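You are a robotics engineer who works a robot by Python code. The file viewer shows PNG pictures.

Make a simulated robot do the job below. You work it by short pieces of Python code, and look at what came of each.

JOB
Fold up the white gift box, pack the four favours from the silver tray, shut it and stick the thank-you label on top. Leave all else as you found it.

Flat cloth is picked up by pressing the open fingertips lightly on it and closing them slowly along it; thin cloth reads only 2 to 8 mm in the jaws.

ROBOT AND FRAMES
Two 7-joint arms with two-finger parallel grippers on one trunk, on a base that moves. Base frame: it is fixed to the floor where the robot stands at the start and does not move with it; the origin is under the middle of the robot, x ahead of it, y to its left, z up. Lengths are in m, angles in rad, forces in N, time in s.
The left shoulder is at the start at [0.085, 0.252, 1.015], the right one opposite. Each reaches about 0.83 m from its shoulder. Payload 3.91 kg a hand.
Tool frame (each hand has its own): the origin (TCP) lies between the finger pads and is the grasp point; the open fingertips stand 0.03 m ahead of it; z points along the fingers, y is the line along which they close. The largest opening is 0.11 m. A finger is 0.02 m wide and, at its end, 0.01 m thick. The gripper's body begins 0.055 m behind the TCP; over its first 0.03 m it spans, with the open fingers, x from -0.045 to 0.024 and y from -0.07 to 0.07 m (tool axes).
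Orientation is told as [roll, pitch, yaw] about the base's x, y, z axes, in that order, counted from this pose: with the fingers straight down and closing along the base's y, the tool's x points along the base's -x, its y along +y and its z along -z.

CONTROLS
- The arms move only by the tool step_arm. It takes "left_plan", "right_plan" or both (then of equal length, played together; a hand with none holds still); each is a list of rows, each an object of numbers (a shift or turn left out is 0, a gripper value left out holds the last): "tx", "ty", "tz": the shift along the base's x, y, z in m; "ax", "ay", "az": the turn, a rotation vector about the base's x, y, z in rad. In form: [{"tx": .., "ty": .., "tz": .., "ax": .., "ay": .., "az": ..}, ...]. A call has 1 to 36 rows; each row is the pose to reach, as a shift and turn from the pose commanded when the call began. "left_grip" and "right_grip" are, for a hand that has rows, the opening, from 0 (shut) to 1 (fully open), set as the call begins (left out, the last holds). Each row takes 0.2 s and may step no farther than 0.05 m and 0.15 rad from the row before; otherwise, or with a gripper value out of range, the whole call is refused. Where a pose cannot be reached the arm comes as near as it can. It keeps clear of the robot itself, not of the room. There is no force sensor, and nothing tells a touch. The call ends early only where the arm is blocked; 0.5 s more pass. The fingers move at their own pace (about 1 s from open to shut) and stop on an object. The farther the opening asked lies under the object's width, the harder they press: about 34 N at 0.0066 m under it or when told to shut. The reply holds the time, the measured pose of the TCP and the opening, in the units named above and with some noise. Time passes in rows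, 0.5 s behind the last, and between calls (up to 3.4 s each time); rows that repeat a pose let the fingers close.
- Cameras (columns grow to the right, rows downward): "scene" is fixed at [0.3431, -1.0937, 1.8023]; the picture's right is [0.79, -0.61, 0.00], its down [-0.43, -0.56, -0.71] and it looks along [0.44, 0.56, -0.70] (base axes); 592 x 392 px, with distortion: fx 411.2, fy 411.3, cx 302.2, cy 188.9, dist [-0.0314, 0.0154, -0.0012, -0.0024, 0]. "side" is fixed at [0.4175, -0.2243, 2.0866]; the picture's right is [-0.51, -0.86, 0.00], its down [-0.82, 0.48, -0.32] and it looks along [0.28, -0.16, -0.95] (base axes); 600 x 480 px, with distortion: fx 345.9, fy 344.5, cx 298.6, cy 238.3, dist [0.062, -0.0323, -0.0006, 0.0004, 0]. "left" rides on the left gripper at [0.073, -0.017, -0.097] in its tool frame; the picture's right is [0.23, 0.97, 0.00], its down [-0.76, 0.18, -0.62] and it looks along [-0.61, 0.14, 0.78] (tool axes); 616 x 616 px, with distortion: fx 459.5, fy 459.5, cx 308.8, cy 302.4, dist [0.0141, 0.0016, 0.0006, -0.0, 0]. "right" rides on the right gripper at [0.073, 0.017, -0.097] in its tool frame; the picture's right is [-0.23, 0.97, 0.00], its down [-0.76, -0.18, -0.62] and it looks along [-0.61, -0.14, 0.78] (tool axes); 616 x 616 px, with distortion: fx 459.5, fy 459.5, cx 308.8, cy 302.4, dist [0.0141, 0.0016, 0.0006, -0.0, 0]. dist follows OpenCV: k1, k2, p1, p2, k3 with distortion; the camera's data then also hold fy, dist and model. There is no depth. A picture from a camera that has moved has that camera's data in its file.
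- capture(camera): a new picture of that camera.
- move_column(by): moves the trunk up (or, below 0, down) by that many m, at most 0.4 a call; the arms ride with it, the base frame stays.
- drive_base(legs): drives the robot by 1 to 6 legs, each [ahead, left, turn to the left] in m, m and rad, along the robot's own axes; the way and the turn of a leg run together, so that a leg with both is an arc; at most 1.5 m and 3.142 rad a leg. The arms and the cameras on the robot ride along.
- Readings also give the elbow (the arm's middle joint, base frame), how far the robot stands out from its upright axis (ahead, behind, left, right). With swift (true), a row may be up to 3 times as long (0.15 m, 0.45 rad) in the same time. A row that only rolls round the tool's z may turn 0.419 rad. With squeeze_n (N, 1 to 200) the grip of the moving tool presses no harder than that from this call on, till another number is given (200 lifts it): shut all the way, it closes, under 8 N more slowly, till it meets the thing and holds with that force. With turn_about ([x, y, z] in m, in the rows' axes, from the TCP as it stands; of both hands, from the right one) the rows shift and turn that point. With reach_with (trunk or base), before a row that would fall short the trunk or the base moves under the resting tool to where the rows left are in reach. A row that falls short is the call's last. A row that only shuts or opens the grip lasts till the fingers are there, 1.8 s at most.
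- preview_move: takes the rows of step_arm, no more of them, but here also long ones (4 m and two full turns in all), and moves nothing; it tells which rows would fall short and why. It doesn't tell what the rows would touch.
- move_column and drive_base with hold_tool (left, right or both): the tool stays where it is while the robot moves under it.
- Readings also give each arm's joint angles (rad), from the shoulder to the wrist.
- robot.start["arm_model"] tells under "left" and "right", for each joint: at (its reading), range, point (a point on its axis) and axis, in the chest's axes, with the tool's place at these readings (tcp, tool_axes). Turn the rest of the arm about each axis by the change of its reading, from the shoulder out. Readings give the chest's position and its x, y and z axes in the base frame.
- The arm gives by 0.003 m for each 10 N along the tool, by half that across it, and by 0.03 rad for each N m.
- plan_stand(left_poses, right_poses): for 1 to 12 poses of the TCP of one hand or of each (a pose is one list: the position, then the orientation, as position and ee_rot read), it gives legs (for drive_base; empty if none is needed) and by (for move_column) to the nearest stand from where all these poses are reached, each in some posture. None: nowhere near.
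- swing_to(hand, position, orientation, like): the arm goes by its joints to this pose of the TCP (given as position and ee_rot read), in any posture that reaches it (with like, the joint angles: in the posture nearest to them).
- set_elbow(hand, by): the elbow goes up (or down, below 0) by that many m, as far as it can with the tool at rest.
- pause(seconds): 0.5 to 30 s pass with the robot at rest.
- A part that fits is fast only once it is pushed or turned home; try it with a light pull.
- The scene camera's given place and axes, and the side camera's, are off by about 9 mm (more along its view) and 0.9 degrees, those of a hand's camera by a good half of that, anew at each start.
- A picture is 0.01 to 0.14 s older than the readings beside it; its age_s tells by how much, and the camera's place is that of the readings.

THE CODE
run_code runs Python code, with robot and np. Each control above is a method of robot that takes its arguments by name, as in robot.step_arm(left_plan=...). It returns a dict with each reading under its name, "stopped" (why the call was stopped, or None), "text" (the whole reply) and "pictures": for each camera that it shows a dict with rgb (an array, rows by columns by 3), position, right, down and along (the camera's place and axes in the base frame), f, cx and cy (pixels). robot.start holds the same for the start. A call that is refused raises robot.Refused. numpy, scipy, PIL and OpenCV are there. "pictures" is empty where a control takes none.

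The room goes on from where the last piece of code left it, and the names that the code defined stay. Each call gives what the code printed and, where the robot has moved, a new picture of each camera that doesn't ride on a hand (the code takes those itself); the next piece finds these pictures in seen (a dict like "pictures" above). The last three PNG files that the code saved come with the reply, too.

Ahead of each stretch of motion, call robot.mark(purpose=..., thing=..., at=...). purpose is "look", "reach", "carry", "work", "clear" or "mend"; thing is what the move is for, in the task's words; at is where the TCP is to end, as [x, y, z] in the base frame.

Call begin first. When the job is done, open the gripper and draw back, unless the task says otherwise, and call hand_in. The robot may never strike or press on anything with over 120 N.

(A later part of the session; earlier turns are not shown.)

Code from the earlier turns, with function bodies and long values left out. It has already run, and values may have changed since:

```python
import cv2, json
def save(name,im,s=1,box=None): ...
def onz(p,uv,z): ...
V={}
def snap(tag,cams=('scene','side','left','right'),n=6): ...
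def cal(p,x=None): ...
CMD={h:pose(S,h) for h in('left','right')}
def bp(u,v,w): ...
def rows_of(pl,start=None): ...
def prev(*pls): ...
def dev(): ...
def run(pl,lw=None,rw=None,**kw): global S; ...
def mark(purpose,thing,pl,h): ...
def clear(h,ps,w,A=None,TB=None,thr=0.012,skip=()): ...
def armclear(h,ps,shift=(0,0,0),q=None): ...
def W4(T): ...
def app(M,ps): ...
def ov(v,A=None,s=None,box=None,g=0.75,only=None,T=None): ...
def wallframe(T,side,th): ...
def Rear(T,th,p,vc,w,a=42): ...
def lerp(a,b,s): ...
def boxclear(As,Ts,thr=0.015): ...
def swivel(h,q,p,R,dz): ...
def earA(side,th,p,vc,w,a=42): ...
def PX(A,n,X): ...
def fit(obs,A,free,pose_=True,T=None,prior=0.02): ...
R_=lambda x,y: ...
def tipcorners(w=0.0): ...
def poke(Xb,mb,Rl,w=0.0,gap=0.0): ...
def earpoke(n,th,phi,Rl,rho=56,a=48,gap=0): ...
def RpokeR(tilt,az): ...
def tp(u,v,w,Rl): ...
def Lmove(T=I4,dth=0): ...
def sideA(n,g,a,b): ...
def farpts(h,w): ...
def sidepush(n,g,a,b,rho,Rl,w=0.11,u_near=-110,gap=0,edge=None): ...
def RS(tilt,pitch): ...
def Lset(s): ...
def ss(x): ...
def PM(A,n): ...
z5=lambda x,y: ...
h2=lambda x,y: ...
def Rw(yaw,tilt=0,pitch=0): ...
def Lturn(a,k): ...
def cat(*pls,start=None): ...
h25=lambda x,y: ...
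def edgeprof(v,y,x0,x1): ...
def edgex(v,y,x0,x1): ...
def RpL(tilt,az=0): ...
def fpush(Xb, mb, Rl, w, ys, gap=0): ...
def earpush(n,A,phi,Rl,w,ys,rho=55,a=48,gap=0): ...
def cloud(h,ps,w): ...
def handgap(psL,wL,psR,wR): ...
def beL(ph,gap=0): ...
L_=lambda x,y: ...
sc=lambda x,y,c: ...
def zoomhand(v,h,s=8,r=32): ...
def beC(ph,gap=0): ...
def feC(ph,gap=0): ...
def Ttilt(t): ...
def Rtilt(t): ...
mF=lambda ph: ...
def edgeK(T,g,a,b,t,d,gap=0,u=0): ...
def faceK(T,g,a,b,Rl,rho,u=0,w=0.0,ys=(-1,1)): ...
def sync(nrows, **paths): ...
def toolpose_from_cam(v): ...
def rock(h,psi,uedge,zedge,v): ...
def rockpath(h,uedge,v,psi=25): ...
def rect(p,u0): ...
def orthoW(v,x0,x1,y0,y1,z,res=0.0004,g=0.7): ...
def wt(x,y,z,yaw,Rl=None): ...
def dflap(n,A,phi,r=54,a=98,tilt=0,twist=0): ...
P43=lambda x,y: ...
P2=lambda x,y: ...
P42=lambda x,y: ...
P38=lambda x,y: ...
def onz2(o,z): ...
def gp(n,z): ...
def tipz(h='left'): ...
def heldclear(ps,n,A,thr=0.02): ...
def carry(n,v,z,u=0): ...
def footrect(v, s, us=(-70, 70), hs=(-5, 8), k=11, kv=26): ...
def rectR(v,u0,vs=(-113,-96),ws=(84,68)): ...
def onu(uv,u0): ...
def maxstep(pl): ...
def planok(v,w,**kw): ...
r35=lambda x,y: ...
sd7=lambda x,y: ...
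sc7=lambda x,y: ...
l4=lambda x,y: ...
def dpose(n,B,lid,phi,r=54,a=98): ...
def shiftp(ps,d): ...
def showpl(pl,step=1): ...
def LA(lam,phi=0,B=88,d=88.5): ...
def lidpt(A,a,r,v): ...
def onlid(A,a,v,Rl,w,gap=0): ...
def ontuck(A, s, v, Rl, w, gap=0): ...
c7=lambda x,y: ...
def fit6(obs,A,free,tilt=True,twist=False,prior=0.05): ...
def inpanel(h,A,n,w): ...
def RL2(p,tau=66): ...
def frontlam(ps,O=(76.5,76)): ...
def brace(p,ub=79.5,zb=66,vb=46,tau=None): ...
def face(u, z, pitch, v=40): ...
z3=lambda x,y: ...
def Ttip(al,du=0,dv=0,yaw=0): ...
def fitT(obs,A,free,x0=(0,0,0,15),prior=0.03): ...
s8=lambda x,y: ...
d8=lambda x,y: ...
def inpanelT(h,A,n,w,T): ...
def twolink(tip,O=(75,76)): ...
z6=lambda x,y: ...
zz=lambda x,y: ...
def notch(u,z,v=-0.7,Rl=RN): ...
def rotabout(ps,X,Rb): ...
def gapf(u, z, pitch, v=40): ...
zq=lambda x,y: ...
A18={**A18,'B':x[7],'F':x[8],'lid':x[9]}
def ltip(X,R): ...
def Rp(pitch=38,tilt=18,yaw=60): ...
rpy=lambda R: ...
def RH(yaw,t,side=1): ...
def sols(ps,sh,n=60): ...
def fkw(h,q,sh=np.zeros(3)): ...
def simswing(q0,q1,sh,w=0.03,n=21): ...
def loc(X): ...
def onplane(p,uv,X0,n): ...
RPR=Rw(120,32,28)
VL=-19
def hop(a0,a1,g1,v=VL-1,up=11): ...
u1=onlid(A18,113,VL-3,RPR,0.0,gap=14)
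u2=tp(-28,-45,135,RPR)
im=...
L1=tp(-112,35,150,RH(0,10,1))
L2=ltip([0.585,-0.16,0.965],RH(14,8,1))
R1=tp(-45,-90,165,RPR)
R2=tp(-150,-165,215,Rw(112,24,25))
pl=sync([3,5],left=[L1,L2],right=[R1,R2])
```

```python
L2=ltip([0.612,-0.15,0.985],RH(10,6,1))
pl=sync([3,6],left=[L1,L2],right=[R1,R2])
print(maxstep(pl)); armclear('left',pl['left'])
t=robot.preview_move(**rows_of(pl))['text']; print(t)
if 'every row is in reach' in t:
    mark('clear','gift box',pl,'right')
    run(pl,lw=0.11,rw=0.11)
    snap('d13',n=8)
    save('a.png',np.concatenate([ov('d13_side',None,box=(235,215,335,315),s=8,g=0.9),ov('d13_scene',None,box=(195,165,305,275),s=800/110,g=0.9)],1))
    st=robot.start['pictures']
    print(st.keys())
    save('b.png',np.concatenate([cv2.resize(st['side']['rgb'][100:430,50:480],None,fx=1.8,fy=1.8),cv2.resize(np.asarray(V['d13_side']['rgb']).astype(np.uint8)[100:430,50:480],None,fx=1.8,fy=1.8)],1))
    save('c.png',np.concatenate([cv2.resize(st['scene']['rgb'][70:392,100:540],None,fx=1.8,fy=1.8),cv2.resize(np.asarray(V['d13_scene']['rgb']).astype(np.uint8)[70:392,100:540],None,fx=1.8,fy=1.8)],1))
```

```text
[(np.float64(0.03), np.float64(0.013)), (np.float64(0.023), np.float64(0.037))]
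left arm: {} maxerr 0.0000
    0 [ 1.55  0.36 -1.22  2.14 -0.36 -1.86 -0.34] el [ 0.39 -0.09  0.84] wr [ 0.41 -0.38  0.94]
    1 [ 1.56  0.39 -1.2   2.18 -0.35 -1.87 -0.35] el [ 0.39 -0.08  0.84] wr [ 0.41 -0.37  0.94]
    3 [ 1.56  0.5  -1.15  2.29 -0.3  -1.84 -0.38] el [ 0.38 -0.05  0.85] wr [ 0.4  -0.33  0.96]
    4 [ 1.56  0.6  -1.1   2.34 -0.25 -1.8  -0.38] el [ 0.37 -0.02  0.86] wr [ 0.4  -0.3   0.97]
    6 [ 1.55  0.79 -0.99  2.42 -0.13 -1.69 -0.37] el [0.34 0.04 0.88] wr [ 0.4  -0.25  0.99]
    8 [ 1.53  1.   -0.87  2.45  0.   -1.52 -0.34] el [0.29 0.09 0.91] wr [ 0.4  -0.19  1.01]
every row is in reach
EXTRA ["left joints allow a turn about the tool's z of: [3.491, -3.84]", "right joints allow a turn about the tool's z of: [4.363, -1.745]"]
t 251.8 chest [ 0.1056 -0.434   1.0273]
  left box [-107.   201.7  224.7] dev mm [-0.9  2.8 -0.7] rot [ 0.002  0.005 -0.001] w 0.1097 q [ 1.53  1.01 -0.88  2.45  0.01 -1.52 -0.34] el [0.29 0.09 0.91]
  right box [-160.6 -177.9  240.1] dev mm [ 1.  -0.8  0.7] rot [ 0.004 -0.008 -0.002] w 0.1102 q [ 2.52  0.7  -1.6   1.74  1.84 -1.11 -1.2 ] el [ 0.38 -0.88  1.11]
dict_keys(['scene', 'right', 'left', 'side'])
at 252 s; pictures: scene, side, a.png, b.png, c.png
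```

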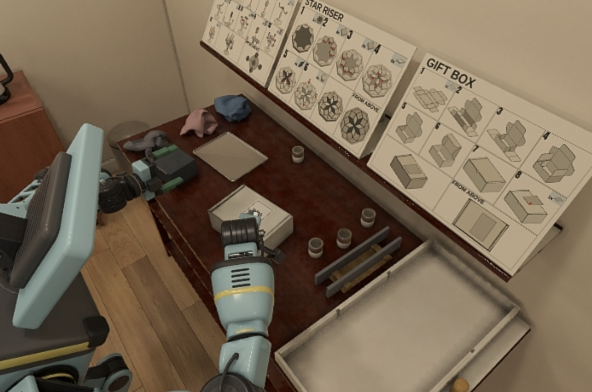

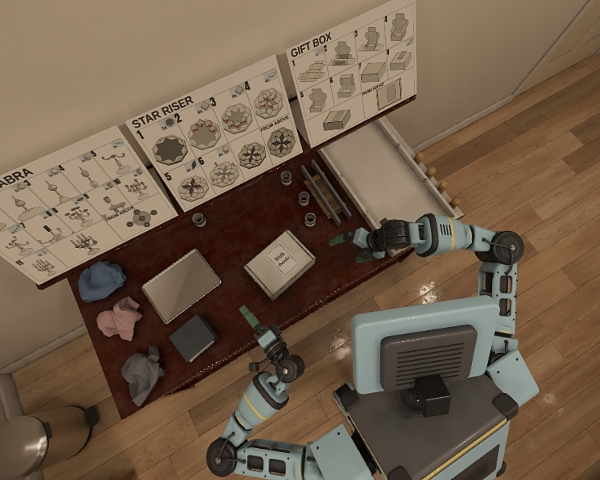

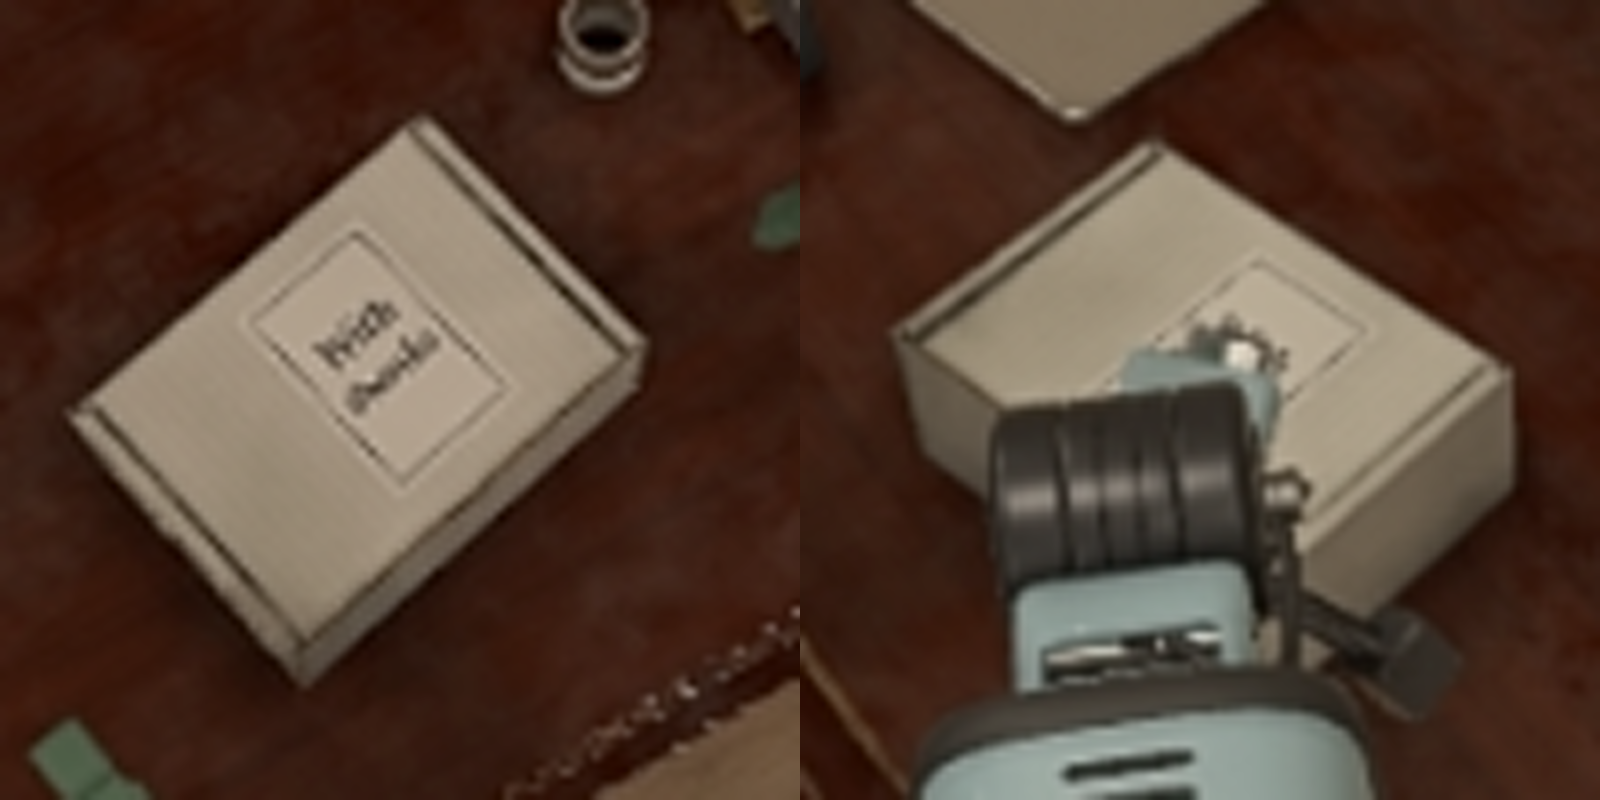

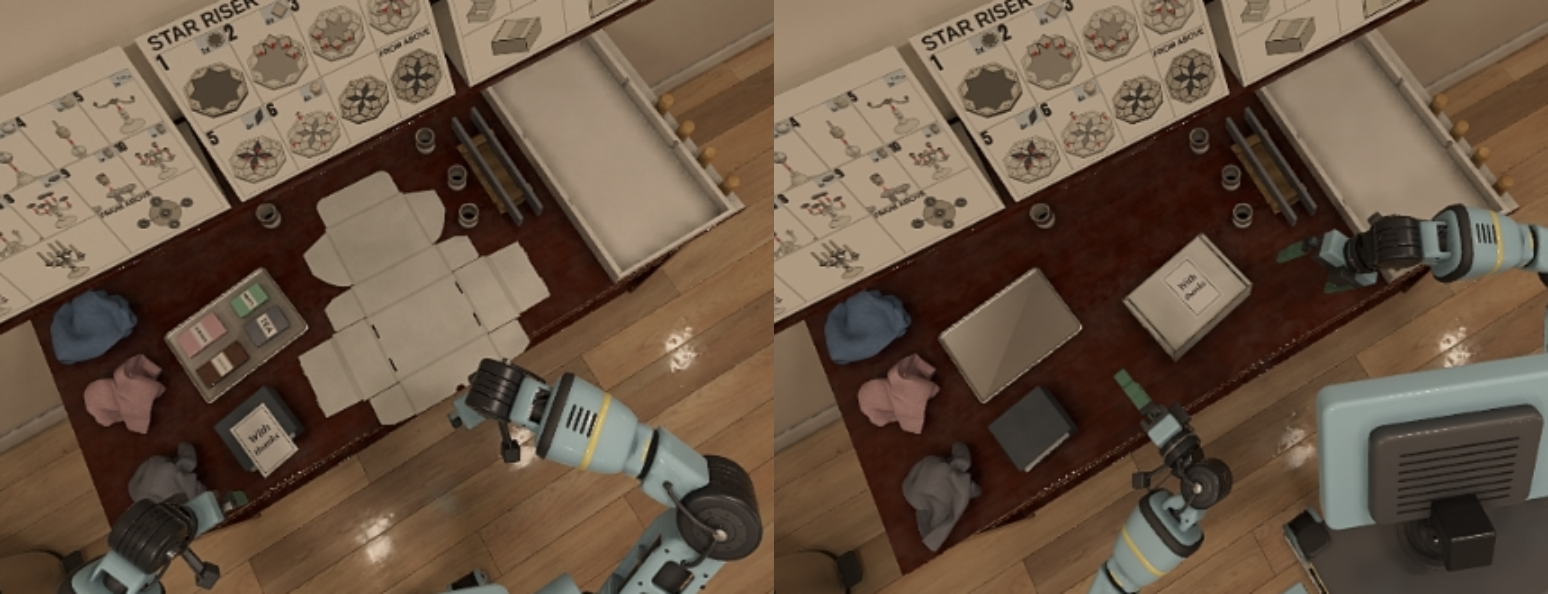

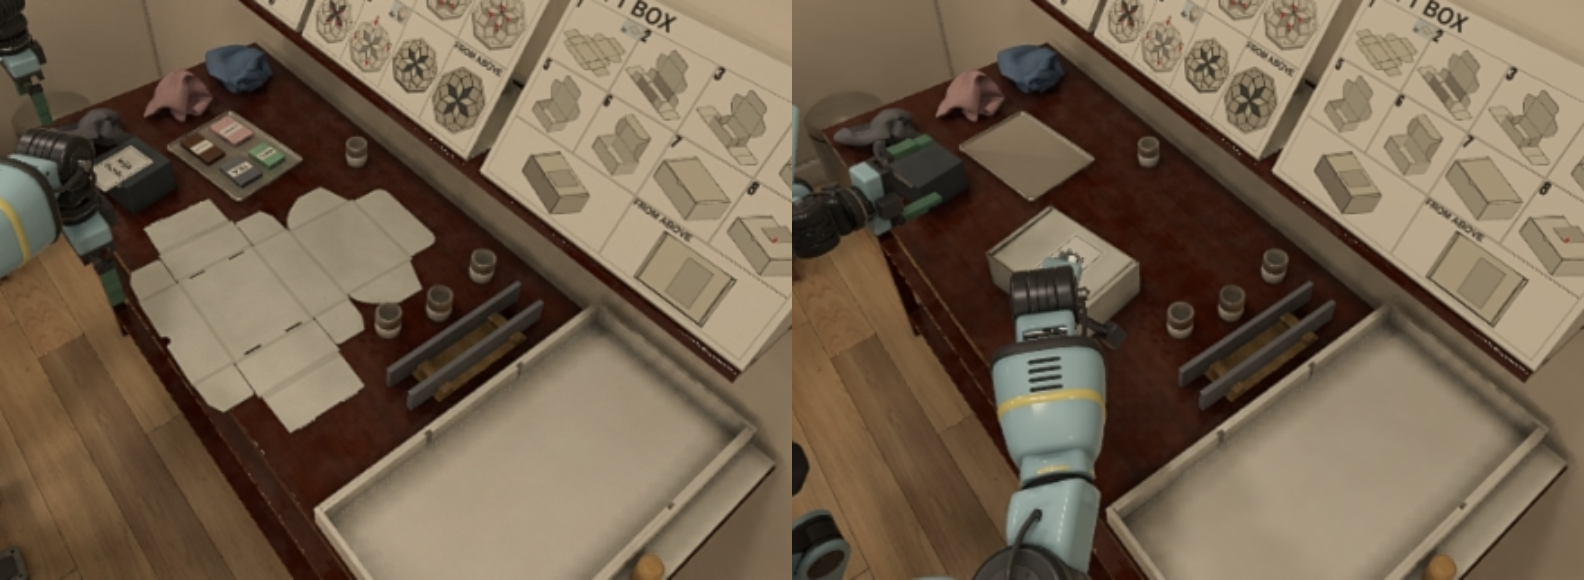

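```python
st=robot.start['pictures']
p0=dict(V['d13_side']); p0['rgb']=st['side']['rgb']; p0=cal(p0)
slots=np.array([(376,330),(392,362),(461,286),(477,318)])/1.8+[50,100]
X=onz(p0,slots,0.763); c0=X.mean(0); print('start centre',c0.round(3),'now',bp(0,0,0).round(3),'moved mm',(np.linalg.norm((bp(0,0,0)-c0)[:2])*1000).round(0))
d=(X[0]+X[1])/2-(X[2]+X[3])/2; print('start yaw',np.degrees(np.arctan2(d[1],d[0]))-90)
save('a.png',np.concatenate([ov('d13_left',None,g=0.9),ov('d13_right',None,g=0.8)],1))
```

```text
start centre [ 0.673 -0.325  0.763] now [ 0.73  -0.327  0.763] moved mm 57.0
start yaw -2.738433773934176
at 252 s; pictures: a.png
```

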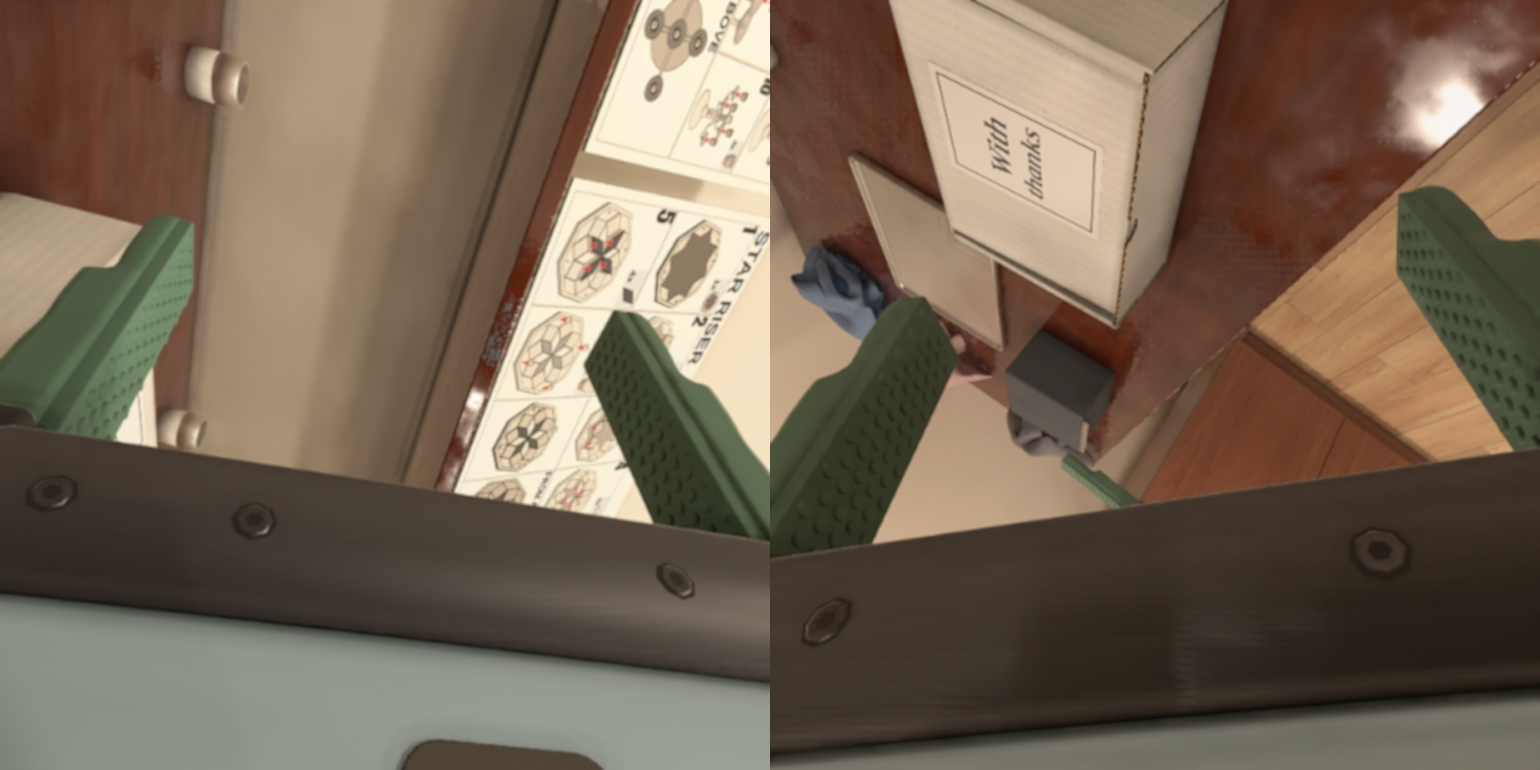

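Request:
hand_in()

```text
Handed in.
```

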